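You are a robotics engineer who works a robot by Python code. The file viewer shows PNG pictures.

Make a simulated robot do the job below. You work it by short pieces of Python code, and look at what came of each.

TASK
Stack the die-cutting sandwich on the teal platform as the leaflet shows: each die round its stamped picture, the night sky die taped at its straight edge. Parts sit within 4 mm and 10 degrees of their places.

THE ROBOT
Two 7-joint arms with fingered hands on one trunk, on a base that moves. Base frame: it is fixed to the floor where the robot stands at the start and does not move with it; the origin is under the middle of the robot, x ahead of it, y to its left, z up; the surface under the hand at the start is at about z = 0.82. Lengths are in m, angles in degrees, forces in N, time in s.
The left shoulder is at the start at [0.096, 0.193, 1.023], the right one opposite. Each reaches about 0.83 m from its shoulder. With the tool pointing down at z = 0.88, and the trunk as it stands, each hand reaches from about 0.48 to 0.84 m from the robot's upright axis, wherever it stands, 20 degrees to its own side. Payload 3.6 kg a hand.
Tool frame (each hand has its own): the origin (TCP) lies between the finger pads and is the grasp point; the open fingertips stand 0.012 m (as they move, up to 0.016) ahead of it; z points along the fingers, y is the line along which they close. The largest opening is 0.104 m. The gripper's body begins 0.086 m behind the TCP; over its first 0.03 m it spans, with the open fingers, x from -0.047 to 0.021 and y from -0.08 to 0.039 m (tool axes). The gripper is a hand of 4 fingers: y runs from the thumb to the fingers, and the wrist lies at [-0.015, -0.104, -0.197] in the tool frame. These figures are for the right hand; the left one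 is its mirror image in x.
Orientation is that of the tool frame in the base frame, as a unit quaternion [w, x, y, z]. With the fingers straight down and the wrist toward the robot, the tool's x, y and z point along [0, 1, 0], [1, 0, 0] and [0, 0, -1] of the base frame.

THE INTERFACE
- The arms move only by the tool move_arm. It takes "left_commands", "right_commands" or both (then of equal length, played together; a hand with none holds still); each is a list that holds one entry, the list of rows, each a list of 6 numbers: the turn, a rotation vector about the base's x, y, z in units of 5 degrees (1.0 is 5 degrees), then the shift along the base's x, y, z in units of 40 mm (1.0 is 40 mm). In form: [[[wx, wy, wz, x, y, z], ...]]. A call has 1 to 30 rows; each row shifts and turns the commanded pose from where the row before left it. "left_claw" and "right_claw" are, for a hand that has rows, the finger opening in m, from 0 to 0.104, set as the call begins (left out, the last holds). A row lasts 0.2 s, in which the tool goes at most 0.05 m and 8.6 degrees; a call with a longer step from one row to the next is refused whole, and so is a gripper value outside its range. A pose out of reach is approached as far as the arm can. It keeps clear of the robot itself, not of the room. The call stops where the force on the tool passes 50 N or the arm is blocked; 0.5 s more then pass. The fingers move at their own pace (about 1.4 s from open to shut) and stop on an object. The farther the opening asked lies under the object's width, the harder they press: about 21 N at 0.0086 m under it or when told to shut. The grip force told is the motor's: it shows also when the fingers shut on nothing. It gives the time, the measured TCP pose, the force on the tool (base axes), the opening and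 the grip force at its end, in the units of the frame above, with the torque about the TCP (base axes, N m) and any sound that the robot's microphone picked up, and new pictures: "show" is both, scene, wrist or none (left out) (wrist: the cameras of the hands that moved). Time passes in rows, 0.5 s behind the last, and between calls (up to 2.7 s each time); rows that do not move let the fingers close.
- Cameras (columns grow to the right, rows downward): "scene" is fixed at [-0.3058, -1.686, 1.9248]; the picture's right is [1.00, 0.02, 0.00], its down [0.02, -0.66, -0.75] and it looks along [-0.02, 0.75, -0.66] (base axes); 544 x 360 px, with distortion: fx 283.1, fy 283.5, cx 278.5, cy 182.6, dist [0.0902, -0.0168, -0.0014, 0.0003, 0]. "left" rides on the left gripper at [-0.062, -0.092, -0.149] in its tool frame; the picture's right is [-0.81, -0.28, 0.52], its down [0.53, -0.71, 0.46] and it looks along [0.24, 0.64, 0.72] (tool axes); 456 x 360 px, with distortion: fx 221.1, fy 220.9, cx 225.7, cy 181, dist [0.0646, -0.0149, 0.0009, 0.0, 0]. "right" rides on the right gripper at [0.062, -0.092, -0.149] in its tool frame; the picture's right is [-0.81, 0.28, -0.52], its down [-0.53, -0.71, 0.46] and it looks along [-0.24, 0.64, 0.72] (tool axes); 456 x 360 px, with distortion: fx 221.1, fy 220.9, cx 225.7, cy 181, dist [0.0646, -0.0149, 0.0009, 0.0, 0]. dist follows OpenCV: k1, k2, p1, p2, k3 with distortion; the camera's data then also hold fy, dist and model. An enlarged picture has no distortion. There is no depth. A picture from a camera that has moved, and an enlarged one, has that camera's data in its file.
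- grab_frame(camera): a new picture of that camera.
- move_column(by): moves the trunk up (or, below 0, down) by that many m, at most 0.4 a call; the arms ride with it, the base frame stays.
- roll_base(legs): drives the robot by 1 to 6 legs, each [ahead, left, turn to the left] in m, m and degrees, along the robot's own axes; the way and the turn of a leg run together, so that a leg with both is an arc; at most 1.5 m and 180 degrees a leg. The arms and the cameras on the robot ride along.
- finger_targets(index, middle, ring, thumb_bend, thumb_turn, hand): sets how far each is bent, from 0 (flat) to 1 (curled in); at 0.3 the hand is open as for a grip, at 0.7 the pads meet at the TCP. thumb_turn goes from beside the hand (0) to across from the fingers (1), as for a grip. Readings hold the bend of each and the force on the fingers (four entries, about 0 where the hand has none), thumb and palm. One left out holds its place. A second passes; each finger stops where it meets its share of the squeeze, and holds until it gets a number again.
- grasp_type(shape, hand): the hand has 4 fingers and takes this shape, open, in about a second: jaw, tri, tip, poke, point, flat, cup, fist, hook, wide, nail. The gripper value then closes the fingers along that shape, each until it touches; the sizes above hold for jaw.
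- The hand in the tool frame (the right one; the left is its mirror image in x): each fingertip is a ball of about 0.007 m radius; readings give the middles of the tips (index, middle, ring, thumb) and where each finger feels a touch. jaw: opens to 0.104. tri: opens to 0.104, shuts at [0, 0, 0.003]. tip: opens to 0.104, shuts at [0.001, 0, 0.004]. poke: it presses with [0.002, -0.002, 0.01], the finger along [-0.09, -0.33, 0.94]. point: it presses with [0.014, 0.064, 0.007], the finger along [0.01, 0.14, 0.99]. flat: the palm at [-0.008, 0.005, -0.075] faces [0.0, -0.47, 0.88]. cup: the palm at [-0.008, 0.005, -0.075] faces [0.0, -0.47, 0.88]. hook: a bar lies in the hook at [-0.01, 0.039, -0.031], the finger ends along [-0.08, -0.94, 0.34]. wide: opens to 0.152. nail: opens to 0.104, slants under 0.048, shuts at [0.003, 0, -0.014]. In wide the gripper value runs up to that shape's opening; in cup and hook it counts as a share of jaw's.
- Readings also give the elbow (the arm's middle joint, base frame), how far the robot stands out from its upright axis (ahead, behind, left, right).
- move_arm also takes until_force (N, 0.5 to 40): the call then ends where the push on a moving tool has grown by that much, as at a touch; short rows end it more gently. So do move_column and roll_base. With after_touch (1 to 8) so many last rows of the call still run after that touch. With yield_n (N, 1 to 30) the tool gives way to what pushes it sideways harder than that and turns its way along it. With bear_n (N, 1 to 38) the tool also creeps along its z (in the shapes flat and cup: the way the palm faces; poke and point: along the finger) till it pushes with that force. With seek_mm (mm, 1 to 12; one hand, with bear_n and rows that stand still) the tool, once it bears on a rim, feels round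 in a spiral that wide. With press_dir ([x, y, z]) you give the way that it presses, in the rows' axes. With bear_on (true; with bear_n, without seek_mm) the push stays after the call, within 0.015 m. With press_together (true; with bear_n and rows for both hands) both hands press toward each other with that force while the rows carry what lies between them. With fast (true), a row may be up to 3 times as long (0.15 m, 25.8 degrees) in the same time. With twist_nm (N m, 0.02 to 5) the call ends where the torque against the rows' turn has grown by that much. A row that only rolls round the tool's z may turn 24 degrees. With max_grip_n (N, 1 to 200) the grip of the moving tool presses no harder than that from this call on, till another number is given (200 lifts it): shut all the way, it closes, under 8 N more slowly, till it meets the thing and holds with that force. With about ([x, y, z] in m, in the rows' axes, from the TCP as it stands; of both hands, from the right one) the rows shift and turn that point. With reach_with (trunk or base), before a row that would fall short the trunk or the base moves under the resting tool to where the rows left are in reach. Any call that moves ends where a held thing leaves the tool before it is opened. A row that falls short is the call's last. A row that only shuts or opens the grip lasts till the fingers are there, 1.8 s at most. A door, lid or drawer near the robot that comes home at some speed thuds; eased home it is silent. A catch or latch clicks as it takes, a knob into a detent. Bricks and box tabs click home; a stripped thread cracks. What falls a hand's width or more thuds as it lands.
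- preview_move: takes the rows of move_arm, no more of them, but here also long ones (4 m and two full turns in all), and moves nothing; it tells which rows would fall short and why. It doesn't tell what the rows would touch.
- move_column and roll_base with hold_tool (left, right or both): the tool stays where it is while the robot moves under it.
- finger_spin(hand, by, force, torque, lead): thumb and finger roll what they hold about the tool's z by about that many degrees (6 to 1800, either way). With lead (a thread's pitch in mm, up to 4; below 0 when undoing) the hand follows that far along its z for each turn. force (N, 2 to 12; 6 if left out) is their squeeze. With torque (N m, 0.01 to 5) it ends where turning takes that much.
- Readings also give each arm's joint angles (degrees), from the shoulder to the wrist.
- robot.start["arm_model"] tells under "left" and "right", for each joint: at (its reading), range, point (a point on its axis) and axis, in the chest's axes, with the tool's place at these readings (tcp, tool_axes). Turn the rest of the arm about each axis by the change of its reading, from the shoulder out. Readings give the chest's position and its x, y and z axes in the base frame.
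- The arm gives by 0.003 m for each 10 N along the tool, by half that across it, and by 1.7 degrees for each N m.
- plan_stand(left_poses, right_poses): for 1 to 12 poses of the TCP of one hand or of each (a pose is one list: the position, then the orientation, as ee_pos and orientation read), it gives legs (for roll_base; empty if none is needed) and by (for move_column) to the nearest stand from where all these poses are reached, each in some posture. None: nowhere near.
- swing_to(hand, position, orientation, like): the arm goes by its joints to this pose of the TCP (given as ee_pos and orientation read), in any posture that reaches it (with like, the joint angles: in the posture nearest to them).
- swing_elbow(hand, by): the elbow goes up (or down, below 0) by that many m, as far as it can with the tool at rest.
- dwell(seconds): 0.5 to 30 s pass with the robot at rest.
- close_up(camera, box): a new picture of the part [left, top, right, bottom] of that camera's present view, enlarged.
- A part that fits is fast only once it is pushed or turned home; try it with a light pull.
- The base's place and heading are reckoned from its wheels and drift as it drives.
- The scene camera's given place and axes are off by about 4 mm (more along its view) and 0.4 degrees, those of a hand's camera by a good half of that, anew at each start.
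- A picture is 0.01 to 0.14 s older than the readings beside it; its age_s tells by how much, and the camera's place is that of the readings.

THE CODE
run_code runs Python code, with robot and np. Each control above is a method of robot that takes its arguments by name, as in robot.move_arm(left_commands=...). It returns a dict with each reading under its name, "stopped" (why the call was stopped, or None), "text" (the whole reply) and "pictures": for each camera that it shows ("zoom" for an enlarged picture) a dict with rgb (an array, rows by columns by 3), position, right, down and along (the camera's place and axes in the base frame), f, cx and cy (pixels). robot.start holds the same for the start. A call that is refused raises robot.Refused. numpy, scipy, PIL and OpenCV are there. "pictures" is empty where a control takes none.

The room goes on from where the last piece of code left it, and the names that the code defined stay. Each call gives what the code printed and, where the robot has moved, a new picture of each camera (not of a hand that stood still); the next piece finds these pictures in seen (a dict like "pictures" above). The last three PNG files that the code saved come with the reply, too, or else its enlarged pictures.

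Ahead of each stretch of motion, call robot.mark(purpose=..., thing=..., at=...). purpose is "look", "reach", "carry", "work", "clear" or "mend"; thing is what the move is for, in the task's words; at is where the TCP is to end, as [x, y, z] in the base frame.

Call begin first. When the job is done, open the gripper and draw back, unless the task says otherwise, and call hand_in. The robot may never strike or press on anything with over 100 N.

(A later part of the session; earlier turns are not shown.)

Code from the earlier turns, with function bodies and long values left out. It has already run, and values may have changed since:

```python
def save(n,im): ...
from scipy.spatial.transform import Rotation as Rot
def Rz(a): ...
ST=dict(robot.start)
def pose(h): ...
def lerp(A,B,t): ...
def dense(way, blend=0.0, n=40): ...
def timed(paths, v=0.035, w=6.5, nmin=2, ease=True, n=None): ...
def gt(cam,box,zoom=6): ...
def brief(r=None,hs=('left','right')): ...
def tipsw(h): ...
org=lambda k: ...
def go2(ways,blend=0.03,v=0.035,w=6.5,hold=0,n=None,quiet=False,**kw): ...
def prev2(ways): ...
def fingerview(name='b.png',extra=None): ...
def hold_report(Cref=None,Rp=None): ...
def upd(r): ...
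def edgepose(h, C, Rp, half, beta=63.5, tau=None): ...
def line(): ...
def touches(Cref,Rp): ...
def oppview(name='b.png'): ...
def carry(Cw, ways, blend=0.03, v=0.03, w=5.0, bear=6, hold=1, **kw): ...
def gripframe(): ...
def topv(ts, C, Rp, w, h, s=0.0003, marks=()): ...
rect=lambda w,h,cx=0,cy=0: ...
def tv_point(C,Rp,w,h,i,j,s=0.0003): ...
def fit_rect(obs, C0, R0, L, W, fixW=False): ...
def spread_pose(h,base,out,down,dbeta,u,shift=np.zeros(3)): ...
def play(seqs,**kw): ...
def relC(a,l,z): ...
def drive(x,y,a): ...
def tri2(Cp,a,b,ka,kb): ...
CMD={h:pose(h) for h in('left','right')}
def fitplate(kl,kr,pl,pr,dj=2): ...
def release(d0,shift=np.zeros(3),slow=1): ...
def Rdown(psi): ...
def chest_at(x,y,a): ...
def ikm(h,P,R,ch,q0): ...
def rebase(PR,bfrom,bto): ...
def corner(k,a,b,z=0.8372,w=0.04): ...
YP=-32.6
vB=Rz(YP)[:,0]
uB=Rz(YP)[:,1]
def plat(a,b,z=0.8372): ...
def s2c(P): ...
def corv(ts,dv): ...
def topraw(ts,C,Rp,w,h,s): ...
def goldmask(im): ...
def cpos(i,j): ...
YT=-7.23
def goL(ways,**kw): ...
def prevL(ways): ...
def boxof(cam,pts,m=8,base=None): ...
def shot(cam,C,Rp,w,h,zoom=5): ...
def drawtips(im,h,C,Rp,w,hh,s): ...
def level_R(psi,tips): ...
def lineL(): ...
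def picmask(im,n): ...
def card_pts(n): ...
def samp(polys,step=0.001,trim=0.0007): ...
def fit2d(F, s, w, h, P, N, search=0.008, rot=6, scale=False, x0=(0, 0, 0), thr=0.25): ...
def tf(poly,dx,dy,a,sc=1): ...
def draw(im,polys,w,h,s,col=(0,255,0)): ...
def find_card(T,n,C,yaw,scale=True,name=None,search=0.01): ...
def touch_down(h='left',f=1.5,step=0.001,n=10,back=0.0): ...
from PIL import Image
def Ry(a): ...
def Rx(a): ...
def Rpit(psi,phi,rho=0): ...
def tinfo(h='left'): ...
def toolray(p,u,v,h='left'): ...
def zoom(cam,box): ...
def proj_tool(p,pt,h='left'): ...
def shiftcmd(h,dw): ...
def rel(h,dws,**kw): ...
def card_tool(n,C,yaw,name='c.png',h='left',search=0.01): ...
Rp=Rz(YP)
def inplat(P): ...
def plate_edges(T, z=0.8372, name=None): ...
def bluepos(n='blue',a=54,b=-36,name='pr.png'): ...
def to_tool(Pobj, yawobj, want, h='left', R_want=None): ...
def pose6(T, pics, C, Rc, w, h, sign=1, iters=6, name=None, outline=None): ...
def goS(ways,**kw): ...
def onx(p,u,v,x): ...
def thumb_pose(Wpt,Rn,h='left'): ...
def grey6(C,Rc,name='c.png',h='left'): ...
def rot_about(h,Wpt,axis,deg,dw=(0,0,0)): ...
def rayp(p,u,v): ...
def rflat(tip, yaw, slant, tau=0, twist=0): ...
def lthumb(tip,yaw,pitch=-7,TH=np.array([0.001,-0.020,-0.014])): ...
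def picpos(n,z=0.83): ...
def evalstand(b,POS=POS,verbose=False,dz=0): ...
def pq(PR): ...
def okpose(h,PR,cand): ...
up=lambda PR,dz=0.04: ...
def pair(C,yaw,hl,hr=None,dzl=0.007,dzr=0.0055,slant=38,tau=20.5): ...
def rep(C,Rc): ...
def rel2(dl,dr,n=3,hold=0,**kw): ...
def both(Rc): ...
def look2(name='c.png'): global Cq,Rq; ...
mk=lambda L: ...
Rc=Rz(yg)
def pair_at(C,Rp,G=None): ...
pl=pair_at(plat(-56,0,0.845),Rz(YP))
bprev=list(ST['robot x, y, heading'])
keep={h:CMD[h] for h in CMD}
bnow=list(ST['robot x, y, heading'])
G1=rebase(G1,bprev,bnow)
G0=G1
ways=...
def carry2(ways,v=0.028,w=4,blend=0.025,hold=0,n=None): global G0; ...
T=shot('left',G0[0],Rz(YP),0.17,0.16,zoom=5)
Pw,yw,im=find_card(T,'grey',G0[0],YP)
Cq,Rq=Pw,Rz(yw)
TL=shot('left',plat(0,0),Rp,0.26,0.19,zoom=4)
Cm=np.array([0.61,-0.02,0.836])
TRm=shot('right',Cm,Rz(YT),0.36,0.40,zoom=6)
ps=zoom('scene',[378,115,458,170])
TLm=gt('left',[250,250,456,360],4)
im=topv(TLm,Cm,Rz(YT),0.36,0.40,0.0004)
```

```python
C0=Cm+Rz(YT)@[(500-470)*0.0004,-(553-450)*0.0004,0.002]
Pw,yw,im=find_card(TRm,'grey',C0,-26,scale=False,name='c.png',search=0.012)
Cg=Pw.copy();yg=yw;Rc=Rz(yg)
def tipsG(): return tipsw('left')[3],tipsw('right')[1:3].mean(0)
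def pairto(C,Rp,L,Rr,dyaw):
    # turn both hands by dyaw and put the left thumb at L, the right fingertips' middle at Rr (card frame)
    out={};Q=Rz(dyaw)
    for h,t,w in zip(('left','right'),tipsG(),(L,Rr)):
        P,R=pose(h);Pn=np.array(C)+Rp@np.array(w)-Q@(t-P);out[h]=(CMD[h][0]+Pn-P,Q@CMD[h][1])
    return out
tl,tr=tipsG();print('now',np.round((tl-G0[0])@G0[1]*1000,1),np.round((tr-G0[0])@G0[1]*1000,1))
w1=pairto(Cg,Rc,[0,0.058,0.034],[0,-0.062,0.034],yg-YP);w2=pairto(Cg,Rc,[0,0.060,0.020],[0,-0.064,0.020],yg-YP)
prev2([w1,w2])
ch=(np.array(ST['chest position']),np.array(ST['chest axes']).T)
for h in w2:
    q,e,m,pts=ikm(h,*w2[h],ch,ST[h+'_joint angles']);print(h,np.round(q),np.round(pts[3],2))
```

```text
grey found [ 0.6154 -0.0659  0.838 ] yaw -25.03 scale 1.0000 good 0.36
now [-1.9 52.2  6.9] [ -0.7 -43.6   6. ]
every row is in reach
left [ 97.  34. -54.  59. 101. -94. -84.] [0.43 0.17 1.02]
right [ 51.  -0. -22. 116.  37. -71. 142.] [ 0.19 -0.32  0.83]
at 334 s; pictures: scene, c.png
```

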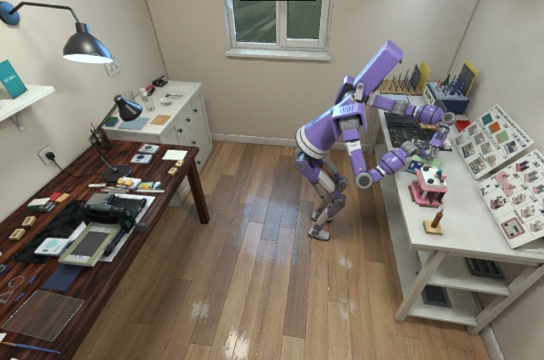

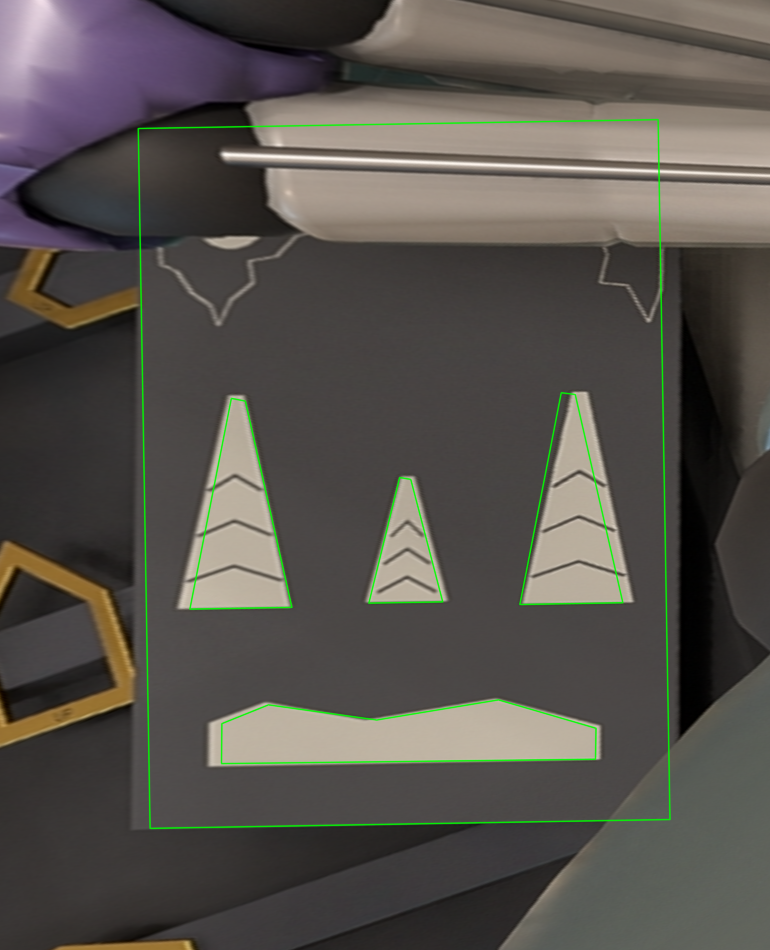

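```python
robot.mark(purpose='mend',thing='grey card',at=list(map(float,w2['left'][0])))
w0={h:(CMD[h][0]+[0,0,0.008],CMD[h][1]) for h in CMD}
r=go2([w0,w1,w2],blend=0.01,v=0.028);brief(r)
T=shot('left',Cg,Rc,0.17,0.16,zoom=5);Pw,yw,im=find_card(T,'grey',Cg,yg);Cq,Rq=Pw,Rz(yw);look2()
print('edges z',(Cq+Rq@[0,0.052,0])[2],(Cq+Rq@[0,-0.052,0])[2])
```

```text
left rows 9 err mm [0.1 0.6 0.1] deg [-0.22 -0.18  0.17]
right rows 9 err mm [ 1.9  0.7 -0.3] deg [-0.22 -0.32  0.37]
left pos [0.6252, -0.0435, 0.8513] F [0.3, -0.5, 0.7] open 0.0569 grip 0.1 ff [0.1, 0.0, 0.0, 0.0, 0.0, 0.0] 
   q [98.1, 34.7, -57.1, 59.8, 103.6, -92.0, -83.6] elbow [0.4265, 0.1758, 1.0286]
right pos [0.5792, -0.1191, 0.9643] F [0.0, 0.4, 1.2] open 0.0001 grip 0.0 ff [0.0, 0.0, 0.0, 0.0, 0.0, 0.0] 
   q [57.8, 12.5, -32.3, 115.4, 40.4, -61.6, 154.0] elbow [0.2114, -0.3885, 0.8527]
clock 335.9 base [0.0263, -0.0965, -12.3] chest [0.0879, -0.1132, 1.1292]
grey found [ 0.613  -0.072   0.8364] yaw -25.36 scale 0.9898 good 0.50
pose [ 0.6134 -0.0699  0.8394] ypr [-25.16   0.31   1.77] good 0.86
L thumb [ 0.  65.1 16.2] L index [-1.7 -5.9 21.1] R mid [ 11.4 -57.7  21.1] R ring [-13.1 -57.5  21.1]
edges z 0.8410219783138919 0.837805847599933
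at 336 s; pictures: scene, right, left, c.png
```

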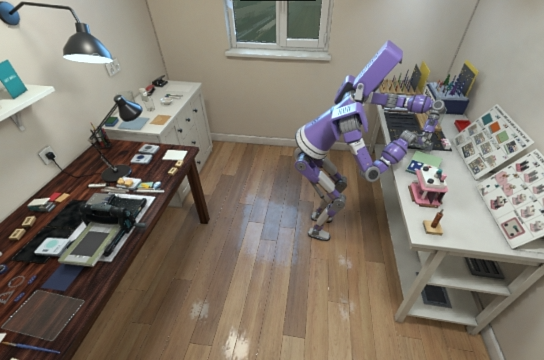

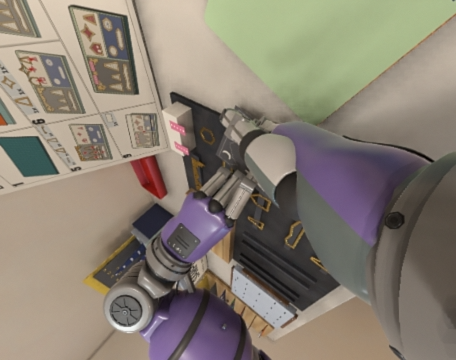

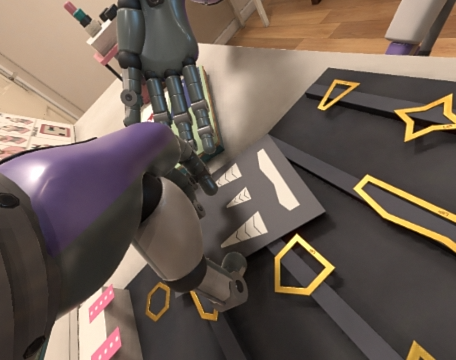

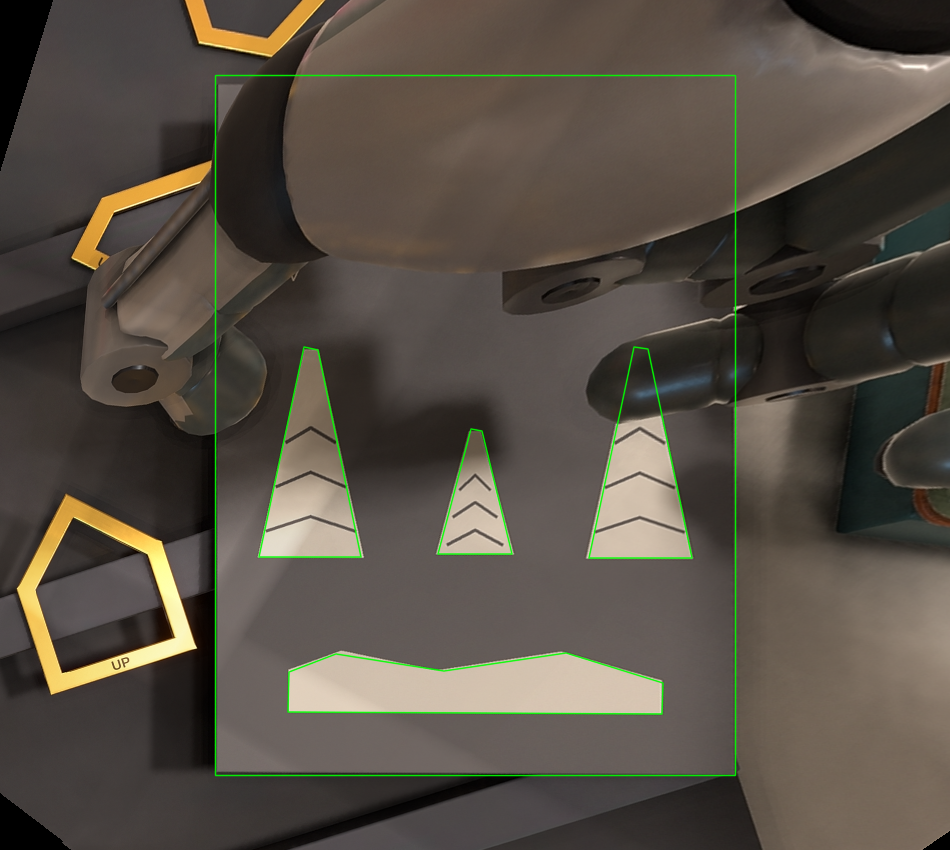

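```python
Rc=Rz(-25.16)
w=pairto(Cq,Rq,[0,0.0595,0.0053],[0,-0.060,0.0045],0)
w1={h:(w[h][0]+[0,0,0.009],w[h][1]) for h in w}
r=go2([w1,w],blend=0.004,n=5);both(Rc);look2()
```

```text
left rows 5 err mm [ 1.1 -1.   1.6] deg [ 0.01 -0.23  0.53]
right rows 5 err mm [ 1.4  0.9 -1.7] deg [-0.18 -0.24  0.3 ]
t 337.3
  left F [-0.5 -0.3  0. ] ff [0.0, 0.0, 0.1, 0.0, 0.0, 0.1] touch-tip [None, None]
  right F [0.1 0.4 0.4] ff [0.0, 0.0, 0.1, 0.0, 0.0, 0.0] touch-tip [None, None]
  gap 118.3
pose [ 0.6144 -0.0691  0.8382] ypr [-25.12   0.3    1.76] good 0.86
L thumb [ 0.8 57.4  8.2] L index [ -0.5 -13.7  12.9] R mid [ 11.  -61.2   4.3] R ring [-13.6 -61.    4.3]
at 337 s; pictures: scene, right, left, c.png
```

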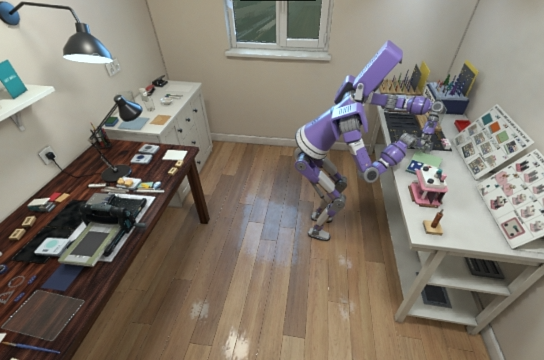

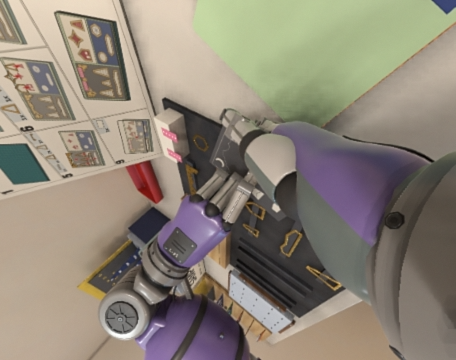

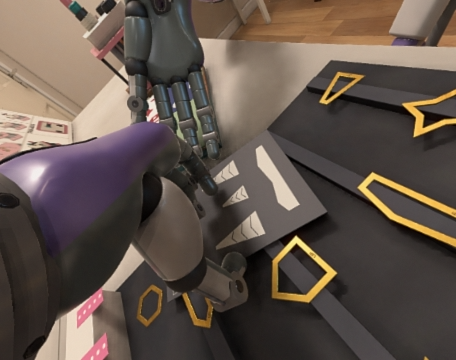

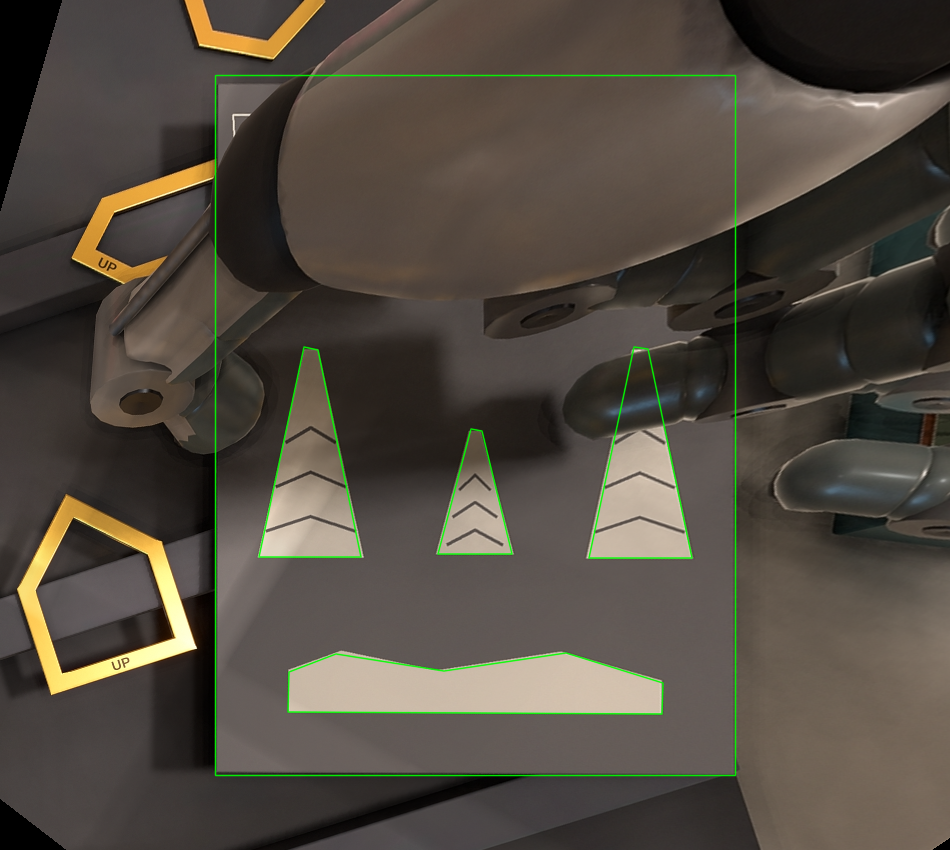

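```python
rel2(Rc@[0,0.0005,-0.0038],Rc@[0.0005,0.0035,0],n=2);look2()
t=(tipsw('left')[3]-Cq)@Rq*1000
if 3.2<t[2]<5.8:
    rel2(Rc@[0,-0.0085,0],Rc@[0,0.0075,0],n=6,hold=4);both(Rc);look2()
```

```text
pose [ 0.6148 -0.0692  0.8384] ypr [-25.16  -0.28   0.7 ] good 0.86
L thumb [-0.2 57.4  4.3] L index [ -1.4 -13.7   7.9] R mid [ 11.2 -57.5   3.9] R ring [-13.4 -57.4   4.3]
t 340.5
  left F [-0.1  5.9  4.3] ff [0.1, 0.0, 0.0, 0.1, 15.1, 0.1] touch-tip [None, [-0.7, -1.5, -6.8]]
  right F [ 0.9 -5.   2.8] ff [0.0, 9.9, 2.3, 0.0, 0.0, 0.1] touch-tip [[3.0, 1.5, -6.7], [2.8, 2.1, -6.9]]
  gap 108.1
pose [ 0.6147 -0.0713  0.8388] ypr [-25.14   0.19   1.5 ] good 0.87
L thumb [-0.3 55.5  4.4] L index [ -1.1 -17.8   9.1] R mid [ 10.3 -51.8   4.3] R ring [-13.4 -53.5   4.6]
at 340 s; pictures: scene, right, left, c.png
```

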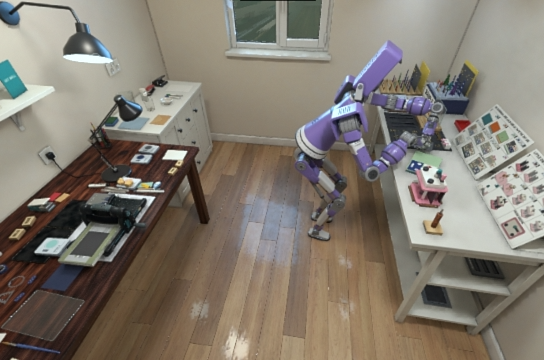

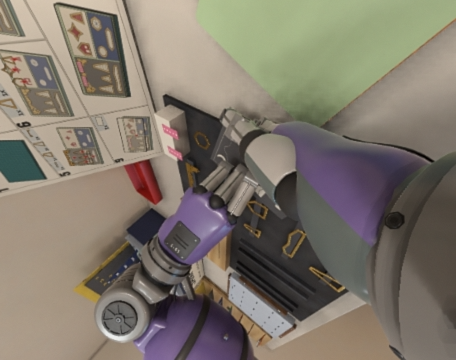

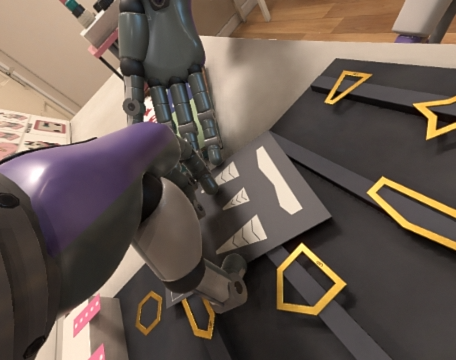

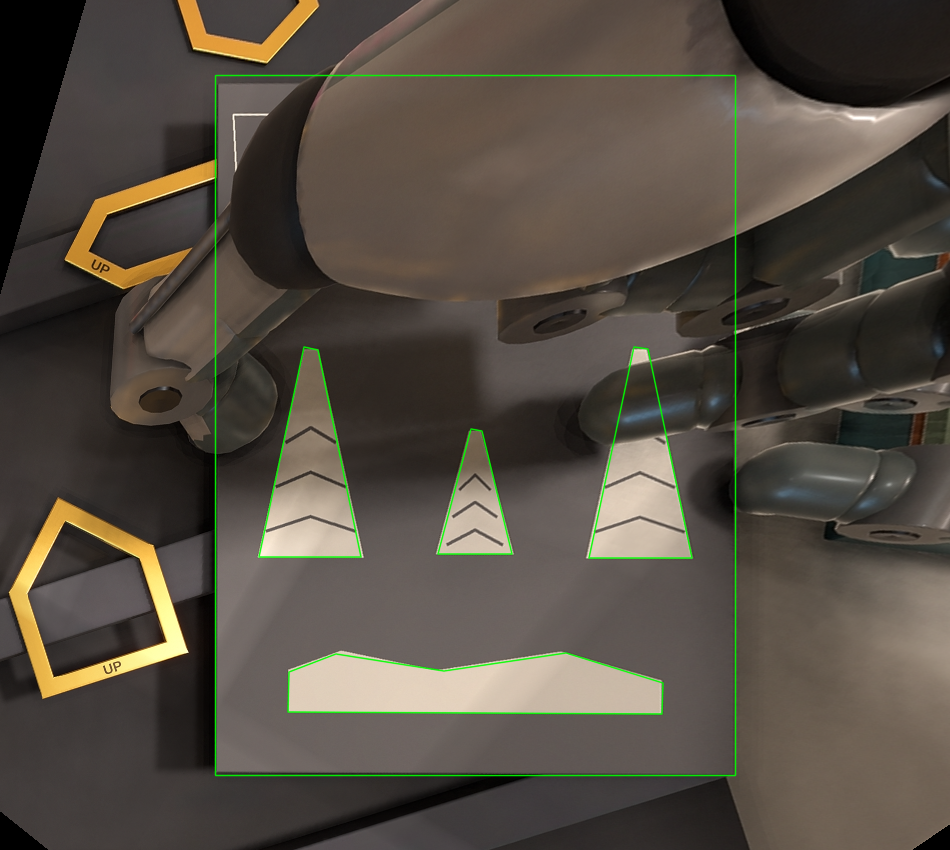

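```python
robot.mark(purpose='carry',thing='grey card',at=list(map(float,plat(-56,0,0.84)+uB*0.016)))
rel2(Rc@[0,-0.0015,0.019],Rc@[0,0.0015,0.0215],n=6,hold=1);both(Rc)
assert abs((np.array(ST['left_contact_force'])@Rc)[1])>4
T=shot('left',Cq+[0,0,0.018],Rc,0.17,0.16,zoom=5);Pw,yw,im=find_card(T,'grey',Cq+[0,0,0.018],-25.1);Cq,Rq=Pw,Rz(yw);look2(name=None)
G0=(Cq-[0,0,0.0015],Rz(Rot.from_matrix(Rq).as_euler('ZYX',degrees=True)[0]));GT=(plat(-54,0,G0[0][2]),Rz(YP-0.4))
prev2([pair_at(*lerp(G0,GT,t)) for t in(0.33,0.66,1)])
r=carry2([lerp(G0,GT,0.3)],v=0.007,w=1);brief()
```

```text
t 342.3
  left F [ 0.2  5.4 -0.5] ff [0.0, 0.0, 0.0, 0.0, 15.1, 0.0] touch-tip [None, [-2.8, -0.2, -8.0]]
  right F [-0.3 -7.3  0.2] ff [0.1, 2.5, 7.4, 0.1, 0.0, 0.1] touch-tip [[3.9, 1.3, -5.5], [0.3, 1.8, -5.9]]
  gap 104.4
grey found [ 0.6131 -0.0699  0.8573] yaw -25.22 scale 1.0035 good 0.59
pose [ 0.6126 -0.0707  0.8557] ypr [-25.54   3.04  -0.98] good 0.86
L thumb [ 0.5 53.8  6.2] L index [  0.1 -18.7   8.4] R mid [ 12.6 -50.1   4.9] R ring [-10.1 -51.2   5. ]
every row is in reach
rows 9
t 344.4
  left F [0.1 6.  0.8] ff [0.1, 0.0, 0.0, 0.0, 18.6, 0.0] touch-tip [None, [-3.6, 0.3, -6.6]]
  right F [ 1.  -5.7  0.5] ff [0.0, 3.9, 5.4, 0.0, 0.0, 0.0] touch-tip [[2.8, 0.6, -6.6], [0.4, 1.5, -6.9]]
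  gap 104.3
left pos [0.6161, -0.1048, 0.8554] F [2.9, 5.2, 0.8] open 0.0567 grip 0.1 ff [0.1, 0.0, 0.0, 0.0, 18.6, 0.0] 
   q [99.4, 28.5, -59.0, 60.7, 102.0, -89.5, -78.7] elbow [0.4397, 0.1391, 1.0266]
right pos [0.5783, -0.1598, 0.969] F [-1.8, -5.5, 0.5] open 0.0001 grip 0.1 ff [0.0, 3.9, 5.4, 0.0, 0.0, 0.0] 
   q [57.7, 17.4, -29.1, 118.0, 43.4, -63.3, 155.0] elbow [0.2012, -0.4169, 0.8593]
clock 344.4 base [0.0263, -0.0965, -12.3] chest [0.0879, -0.1132, 1.1294]
at 344 s; pictures: scene, right, left, 2690_zoom.png, 2691_zoom.png, 2692_zoom.png
```

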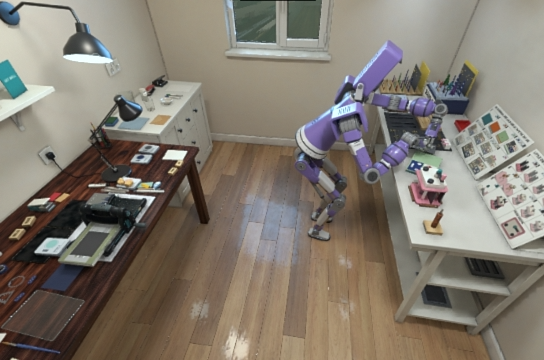

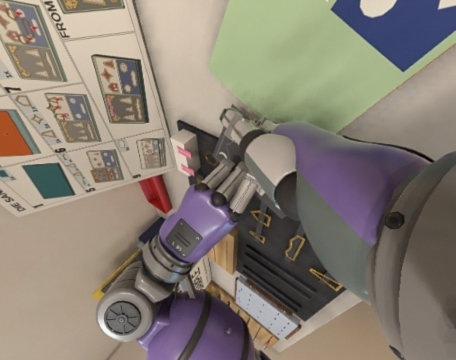

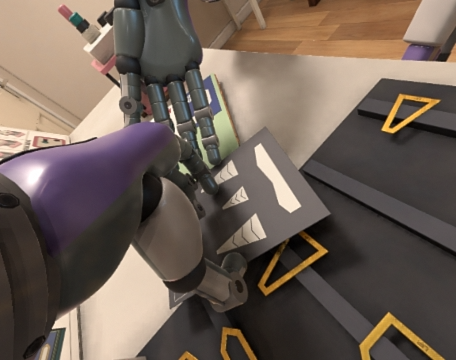

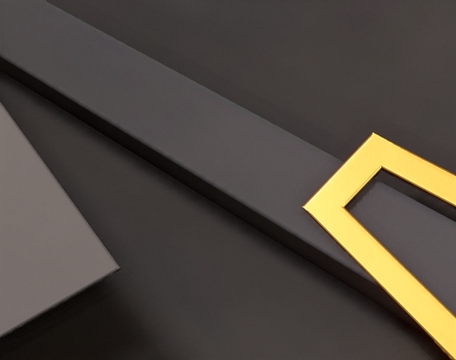

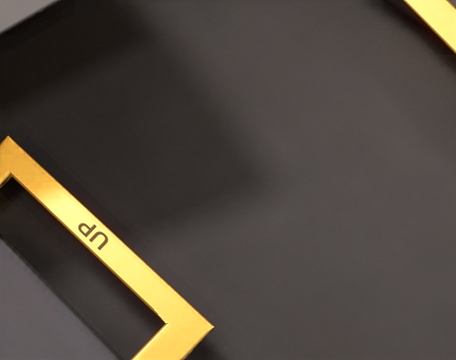

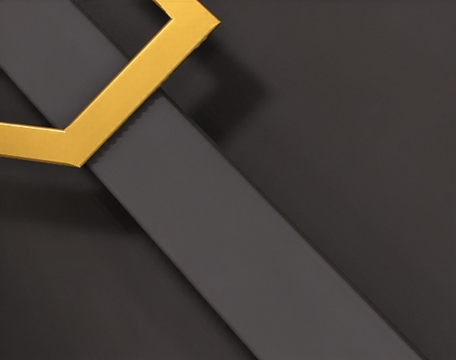

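```python
r=carry2([GT],v=0.007,w=1);brief()
T=shot('left',G0[0],Rz(YP),0.17,0.16,zoom=5);Pw,yw,im=find_card(T,'grey',G0[0],YP);Cq,Rq=Pw,Rz(yw);look2();print(inplat(Cq))
TL=shot('left',plat(0,0),Rp,0.26,0.19,zoom=5);print(plate_edges(TL,name='pl.png'))
Pb,yb_,im=find_card(TL,'blue',plat(56,-36,0.8377),YP);print(inplat(Pb))
```

```text
rows 19
t 348.7
  left F [ 0.3  3.7 -0.5] ff [0.1, 0.0, 0.1, 0.0, 20.0, 0.1] touch-tip [None, [-2.7, 1.5, -7.4]]
  right F [-0.1 -4.5 -0.2] ff [0.1, 3.4, 2.4, 0.1, 0.0, 0.1] touch-tip [[3.0, 1.2, -8.1], [-0.6, 3.6, -6.6]]
  gap 104.7
left pos [0.6031, -0.2223, 0.8543] F [2.3, 2.9, -0.5] open 0.0571 grip 0.0 ff [0.1, 0.0, 0.1, 0.0, 20.0, 0.1] 
   q [104.0, 10.1, -62.2, 45.5, 99.8, -88.0, -80.9] elbow [0.4468, 0.0385, 1.0386]
right pos [0.5599, -0.2718, 0.9677] F [-2.5, -3.7, -0.2] open 0.0001 grip 0.0 ff [0.1, 3.4, 2.4, 0.1, 0.0, 0.1] 
   q [50.6, 30.7, -16.6, 121.9, 55.4, -59.8, 150.7] elbow [0.1453, -0.477, 0.8712]
clock 348.7 base [0.0263, -0.0965, -12.3] chest [0.0879, -0.1131, 1.1294]
grey found [ 0.5956 -0.2354  0.8568] yaw -31.97 scale 1.0185 good 0.61
pose [ 0.5953 -0.2357  0.8561] ypr [-32.11   2.48  -0.3 ] good 0.84
L thumb [ 1.3 52.4  4.9] L index [ -2.3 -19.4   6.8] R mid [ 10.7 -51.7   5.2] R ring [-14.6 -52.9   4.3]
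[-53.8   2.4  18.9]
{'near': (-77.2, 6, -0.78)}
blue found [ 0.5021 -0.3076  0.8381] yaw -32.96 scale 1.0025 good 0.71
[ 56.9 -37.4   0.9]
at 349 s; pictures: scene, right, left, c.png, pl.png
```

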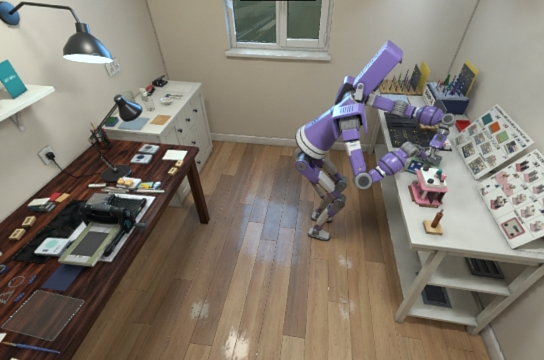

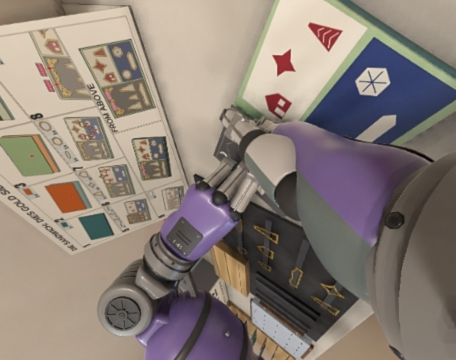

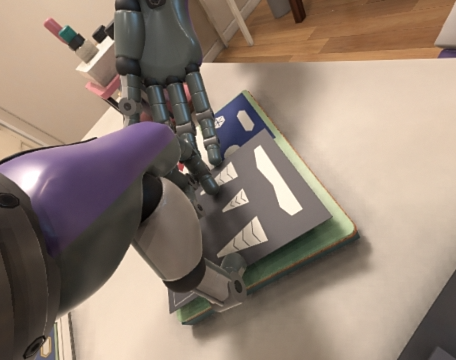

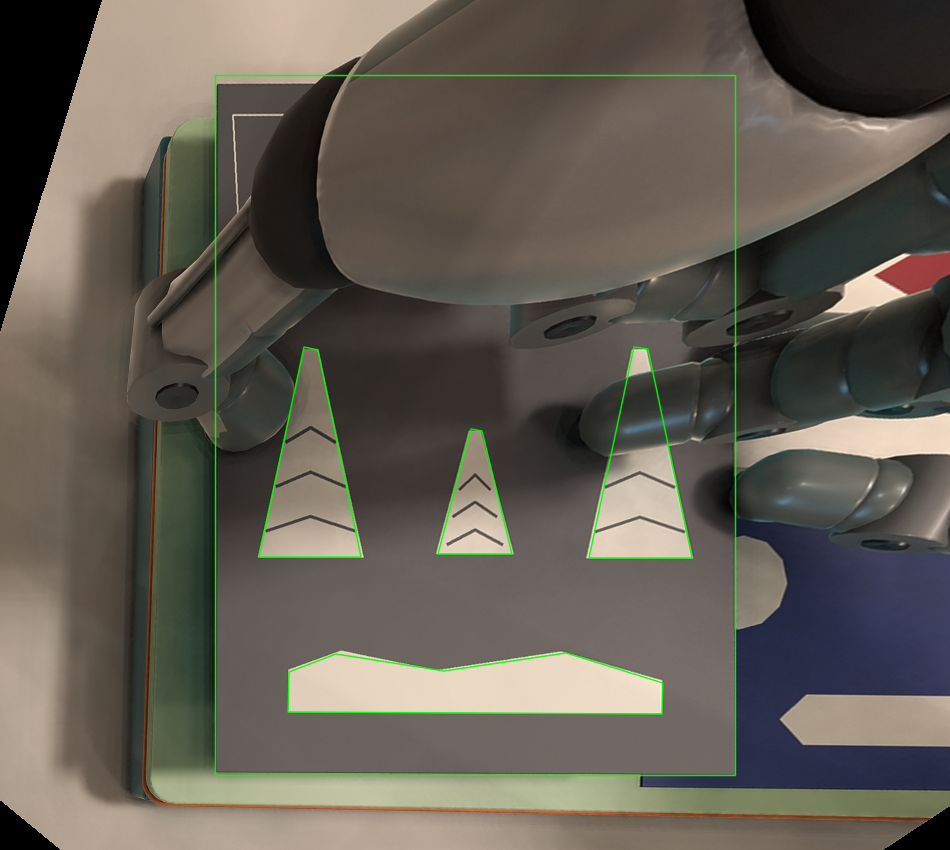

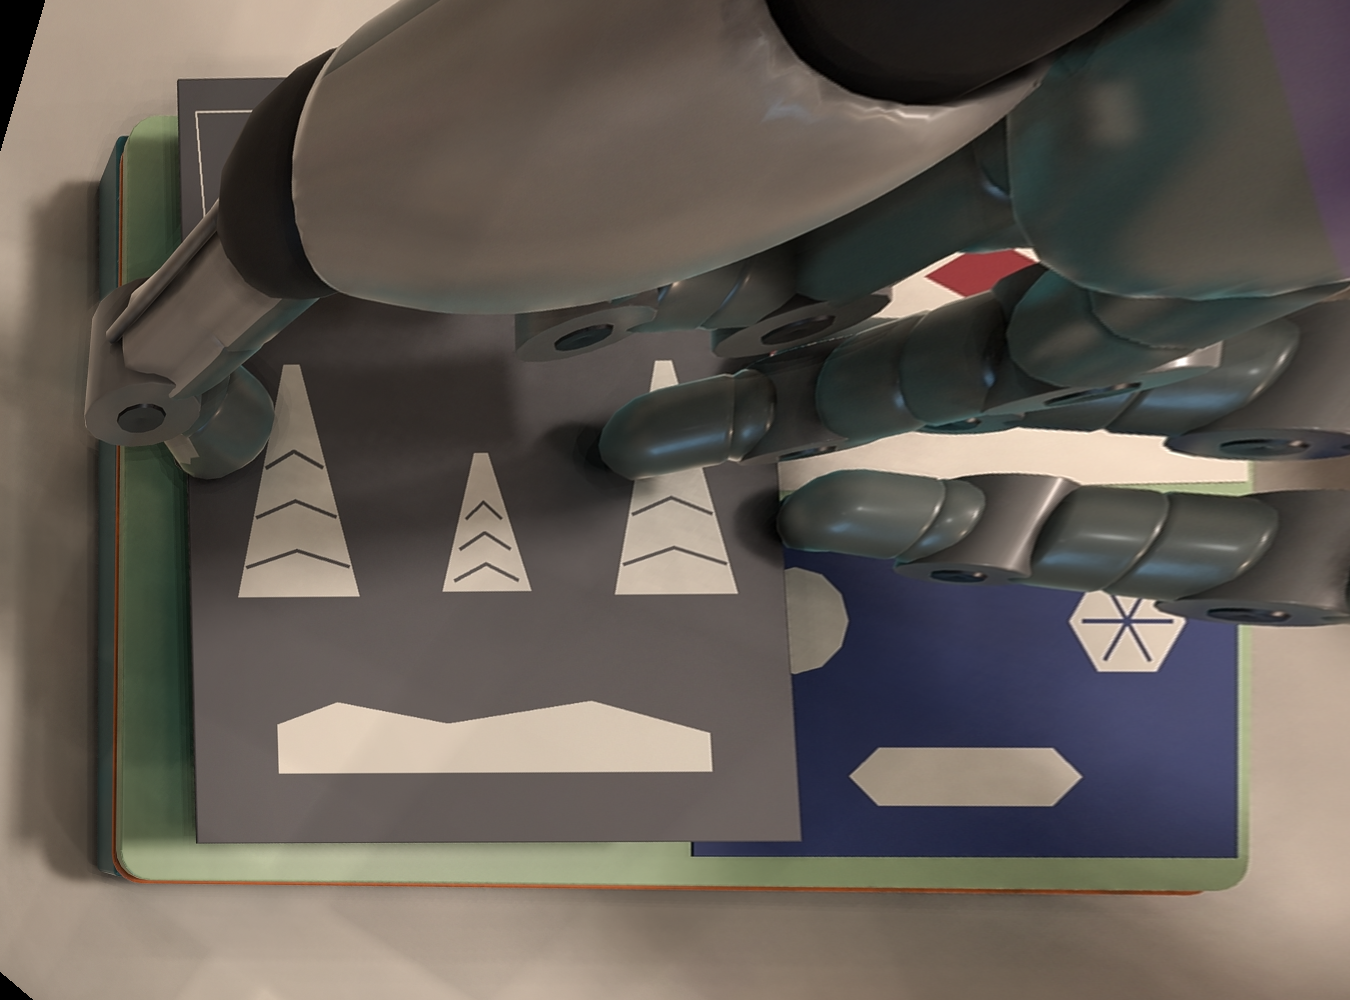

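```python
G0=(Cq-[0,0,0.0015],Rz(-32.11)@Ry(2.3))
for h,s in(('left',-1),('right',1)): pass
tgt=(G0[0]+uB*0.0008-vB*0.0026+[0,0,-0.0128],Rz(-33.3)@Ry(0.3))
r=carry2([tgt],n=6)
T=shot('left',G0[0],Rz(YP),0.17,0.16,zoom=5);Pw,yw,im=find_card(T,'grey',G0[0],YP);Cq,Rq=Pw,Rz(yw);look2();print(inplat(Cq))
TL=shot('left',plat(0,0),Rp,0.26,0.19,zoom=5);print(plate_edges(TL,name='pl.png'))
Pb,yb_,im=find_card(TL,'blue',plat(56,-36,0.8377),YP);print(inplat(Pb))
```

```text
rows 6
t 350.4
  left F [ 0.1  4.  -0.2] ff [0.3, 0.2, 0.1, 0.1, 19.9, 0.1] touch-tip [None, [-3.3, 0.9, -8.5]]
  right F [ 0.8 -4.4 -1.5] ff [0.0, 4.0, 3.7, 0.0, 0.0, 0.1] touch-tip [[2.5, 2.4, -7.1], [0.5, 2.9, -7.2]]
  gap 103.8
grey found [ 0.5926 -0.2307  0.8436] yaw -32.60 scale 1.0131 good 0.62
pose [ 0.5924 -0.2309  0.8432] ypr [-32.85   1.26  -0.32] good 0.83
L thumb [ 2.1 51.8  5.9] L index [ -0.2 -20.1   7. ] R mid [ 10.3 -51.8   6.4] R ring [-13.4 -52.3   7.1]
[-56.3  -2.6   6. ]
{}
blue found [ 0.5014 -0.3065  0.8374] yaw -32.67 scale 0.9982 good 0.60
[ 56.4 -38.5   0.2]
at 350 s; pictures: scene, right, left, c.png, pl.png
```

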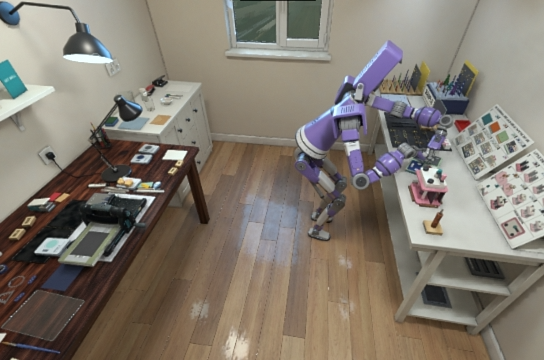

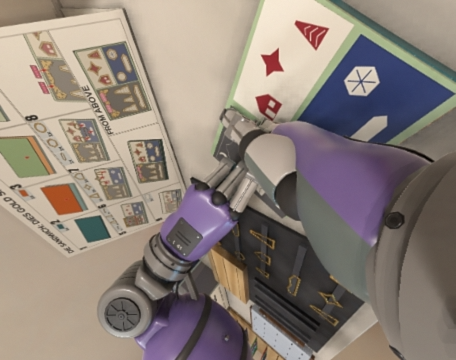

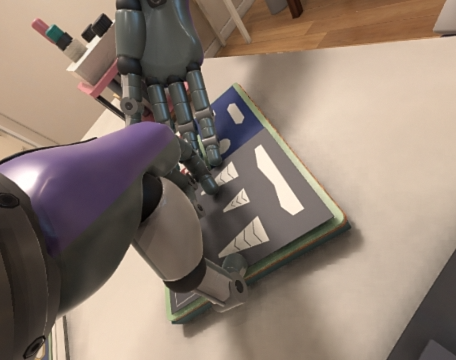

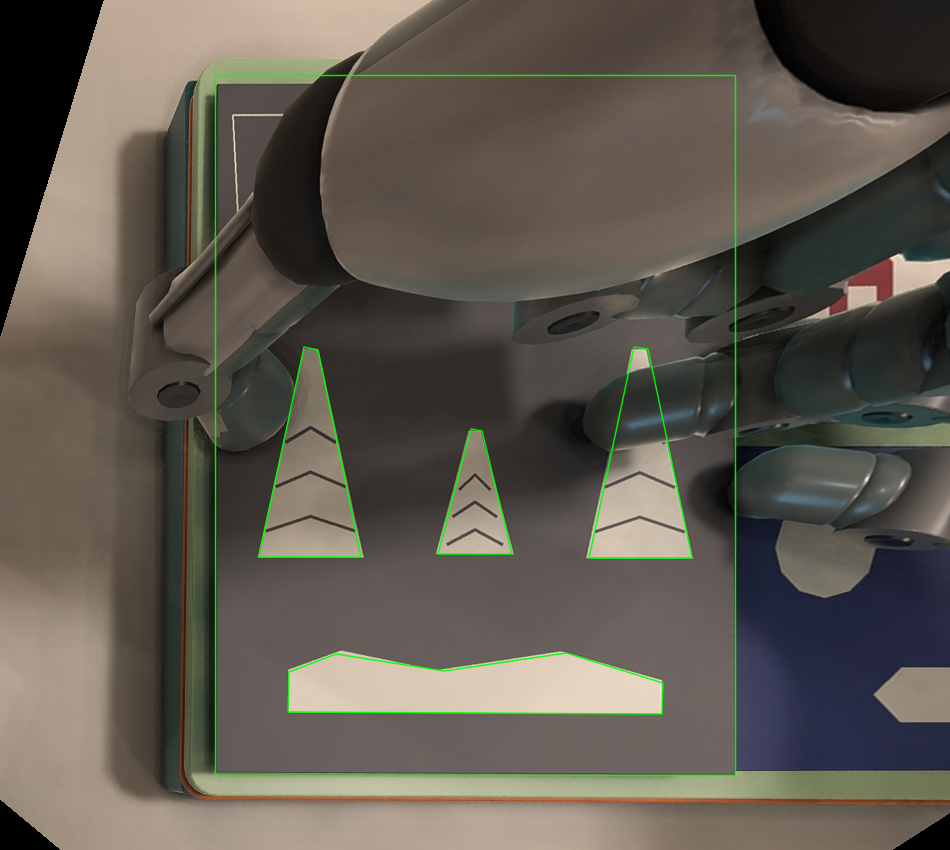

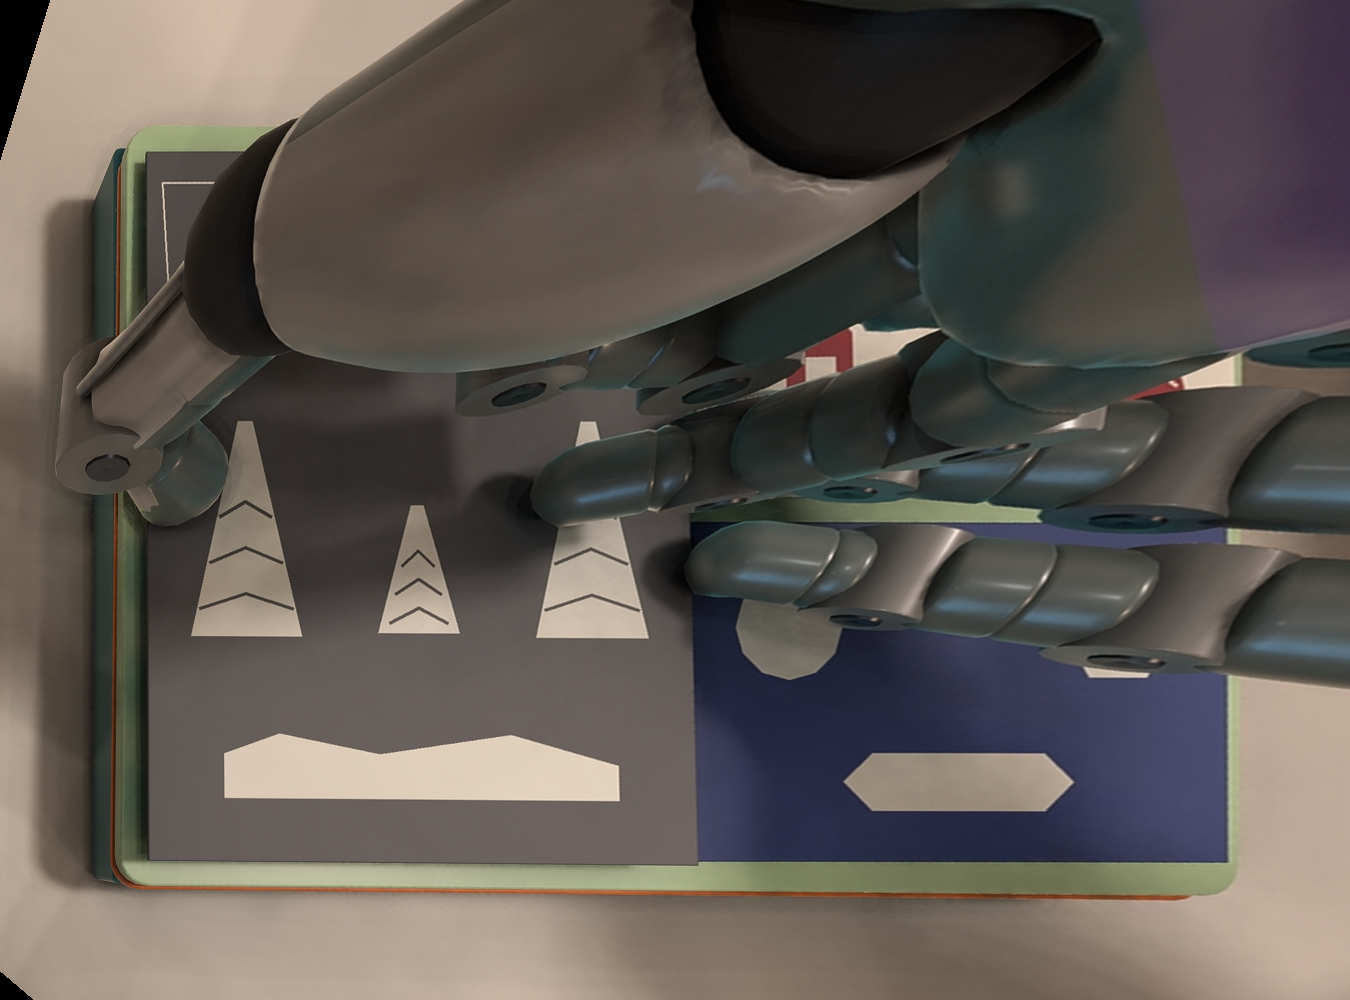

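```python
r=carry2([(G0[0]-uB*0.0006+vB*0.002+[0,0,-0.0014],G0[1])],n=2)
robot.mark(purpose='clear',thing='grey card',at=list(map(float,pose('left')[0]+uB*0.008+[0,0,0.01])))
rel2(uB*0.008+[0,0,0.0003],-uB*0.008+[0,0,0.0003],n=5);both(Rp)
T=shot('left',plat(-54,0),Rz(YP),0.17,0.16,zoom=5);Pw,yw,im=find_card(T,'grey',plat(-54,0,0.8377),YP);Cq,Rq=Pw,Rz(yw);look2();print(inplat(Cq))
TL=shot('left',plat(0,0),Rp,0.26,0.19,zoom=5);print(plate_edges(TL,name='pl.png'))
```

```text
rows 2
t 351.3
  left F [-0.6  4.5 -0.5] ff [0.1, 0.0, 0.1, 0.0, 16.5, 0.0] touch-tip [None, [-3.4, 2.0, -7.5]]
  right F [-0.1 -4.2 -0.5] ff [0.0, 4.0, 3.1, 0.0, 0.0, 0.1] touch-tip [[2.6, 2.8, -5.5], [0.8, 1.6, -7.5]]
  gap 101.7
t 352.7
  left F [0.9 0.2 0.5] ff [0.1, 0.1, 0.0, 0.1, 0.0, 0.0] touch-tip [None, None]
  right F [-0.4  0.1  0.4] ff [0.0, 0.0, 0.0, 0.0, 0.1, 0.1] touch-tip [None, None]
  gap 110.6
grey found [ 0.5961 -0.2347  0.8397] yaw -32.05 scale 1.0142 good 0.64
pose [ 0.5962 -0.2343  0.8403] ypr [-31.88  -0.16   0.41] good 0.86
L thumb [ 1.6 55.3  7.6] L index [ -2.1 -14.2  10.1] R mid [  7.3 -54.6  11.1] R ring [-16.6 -55.8   9.1]
[-55.5   2.4   3.1]
{}
at 353 s; pictures: scene, right, left, c.png, pl.png
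```

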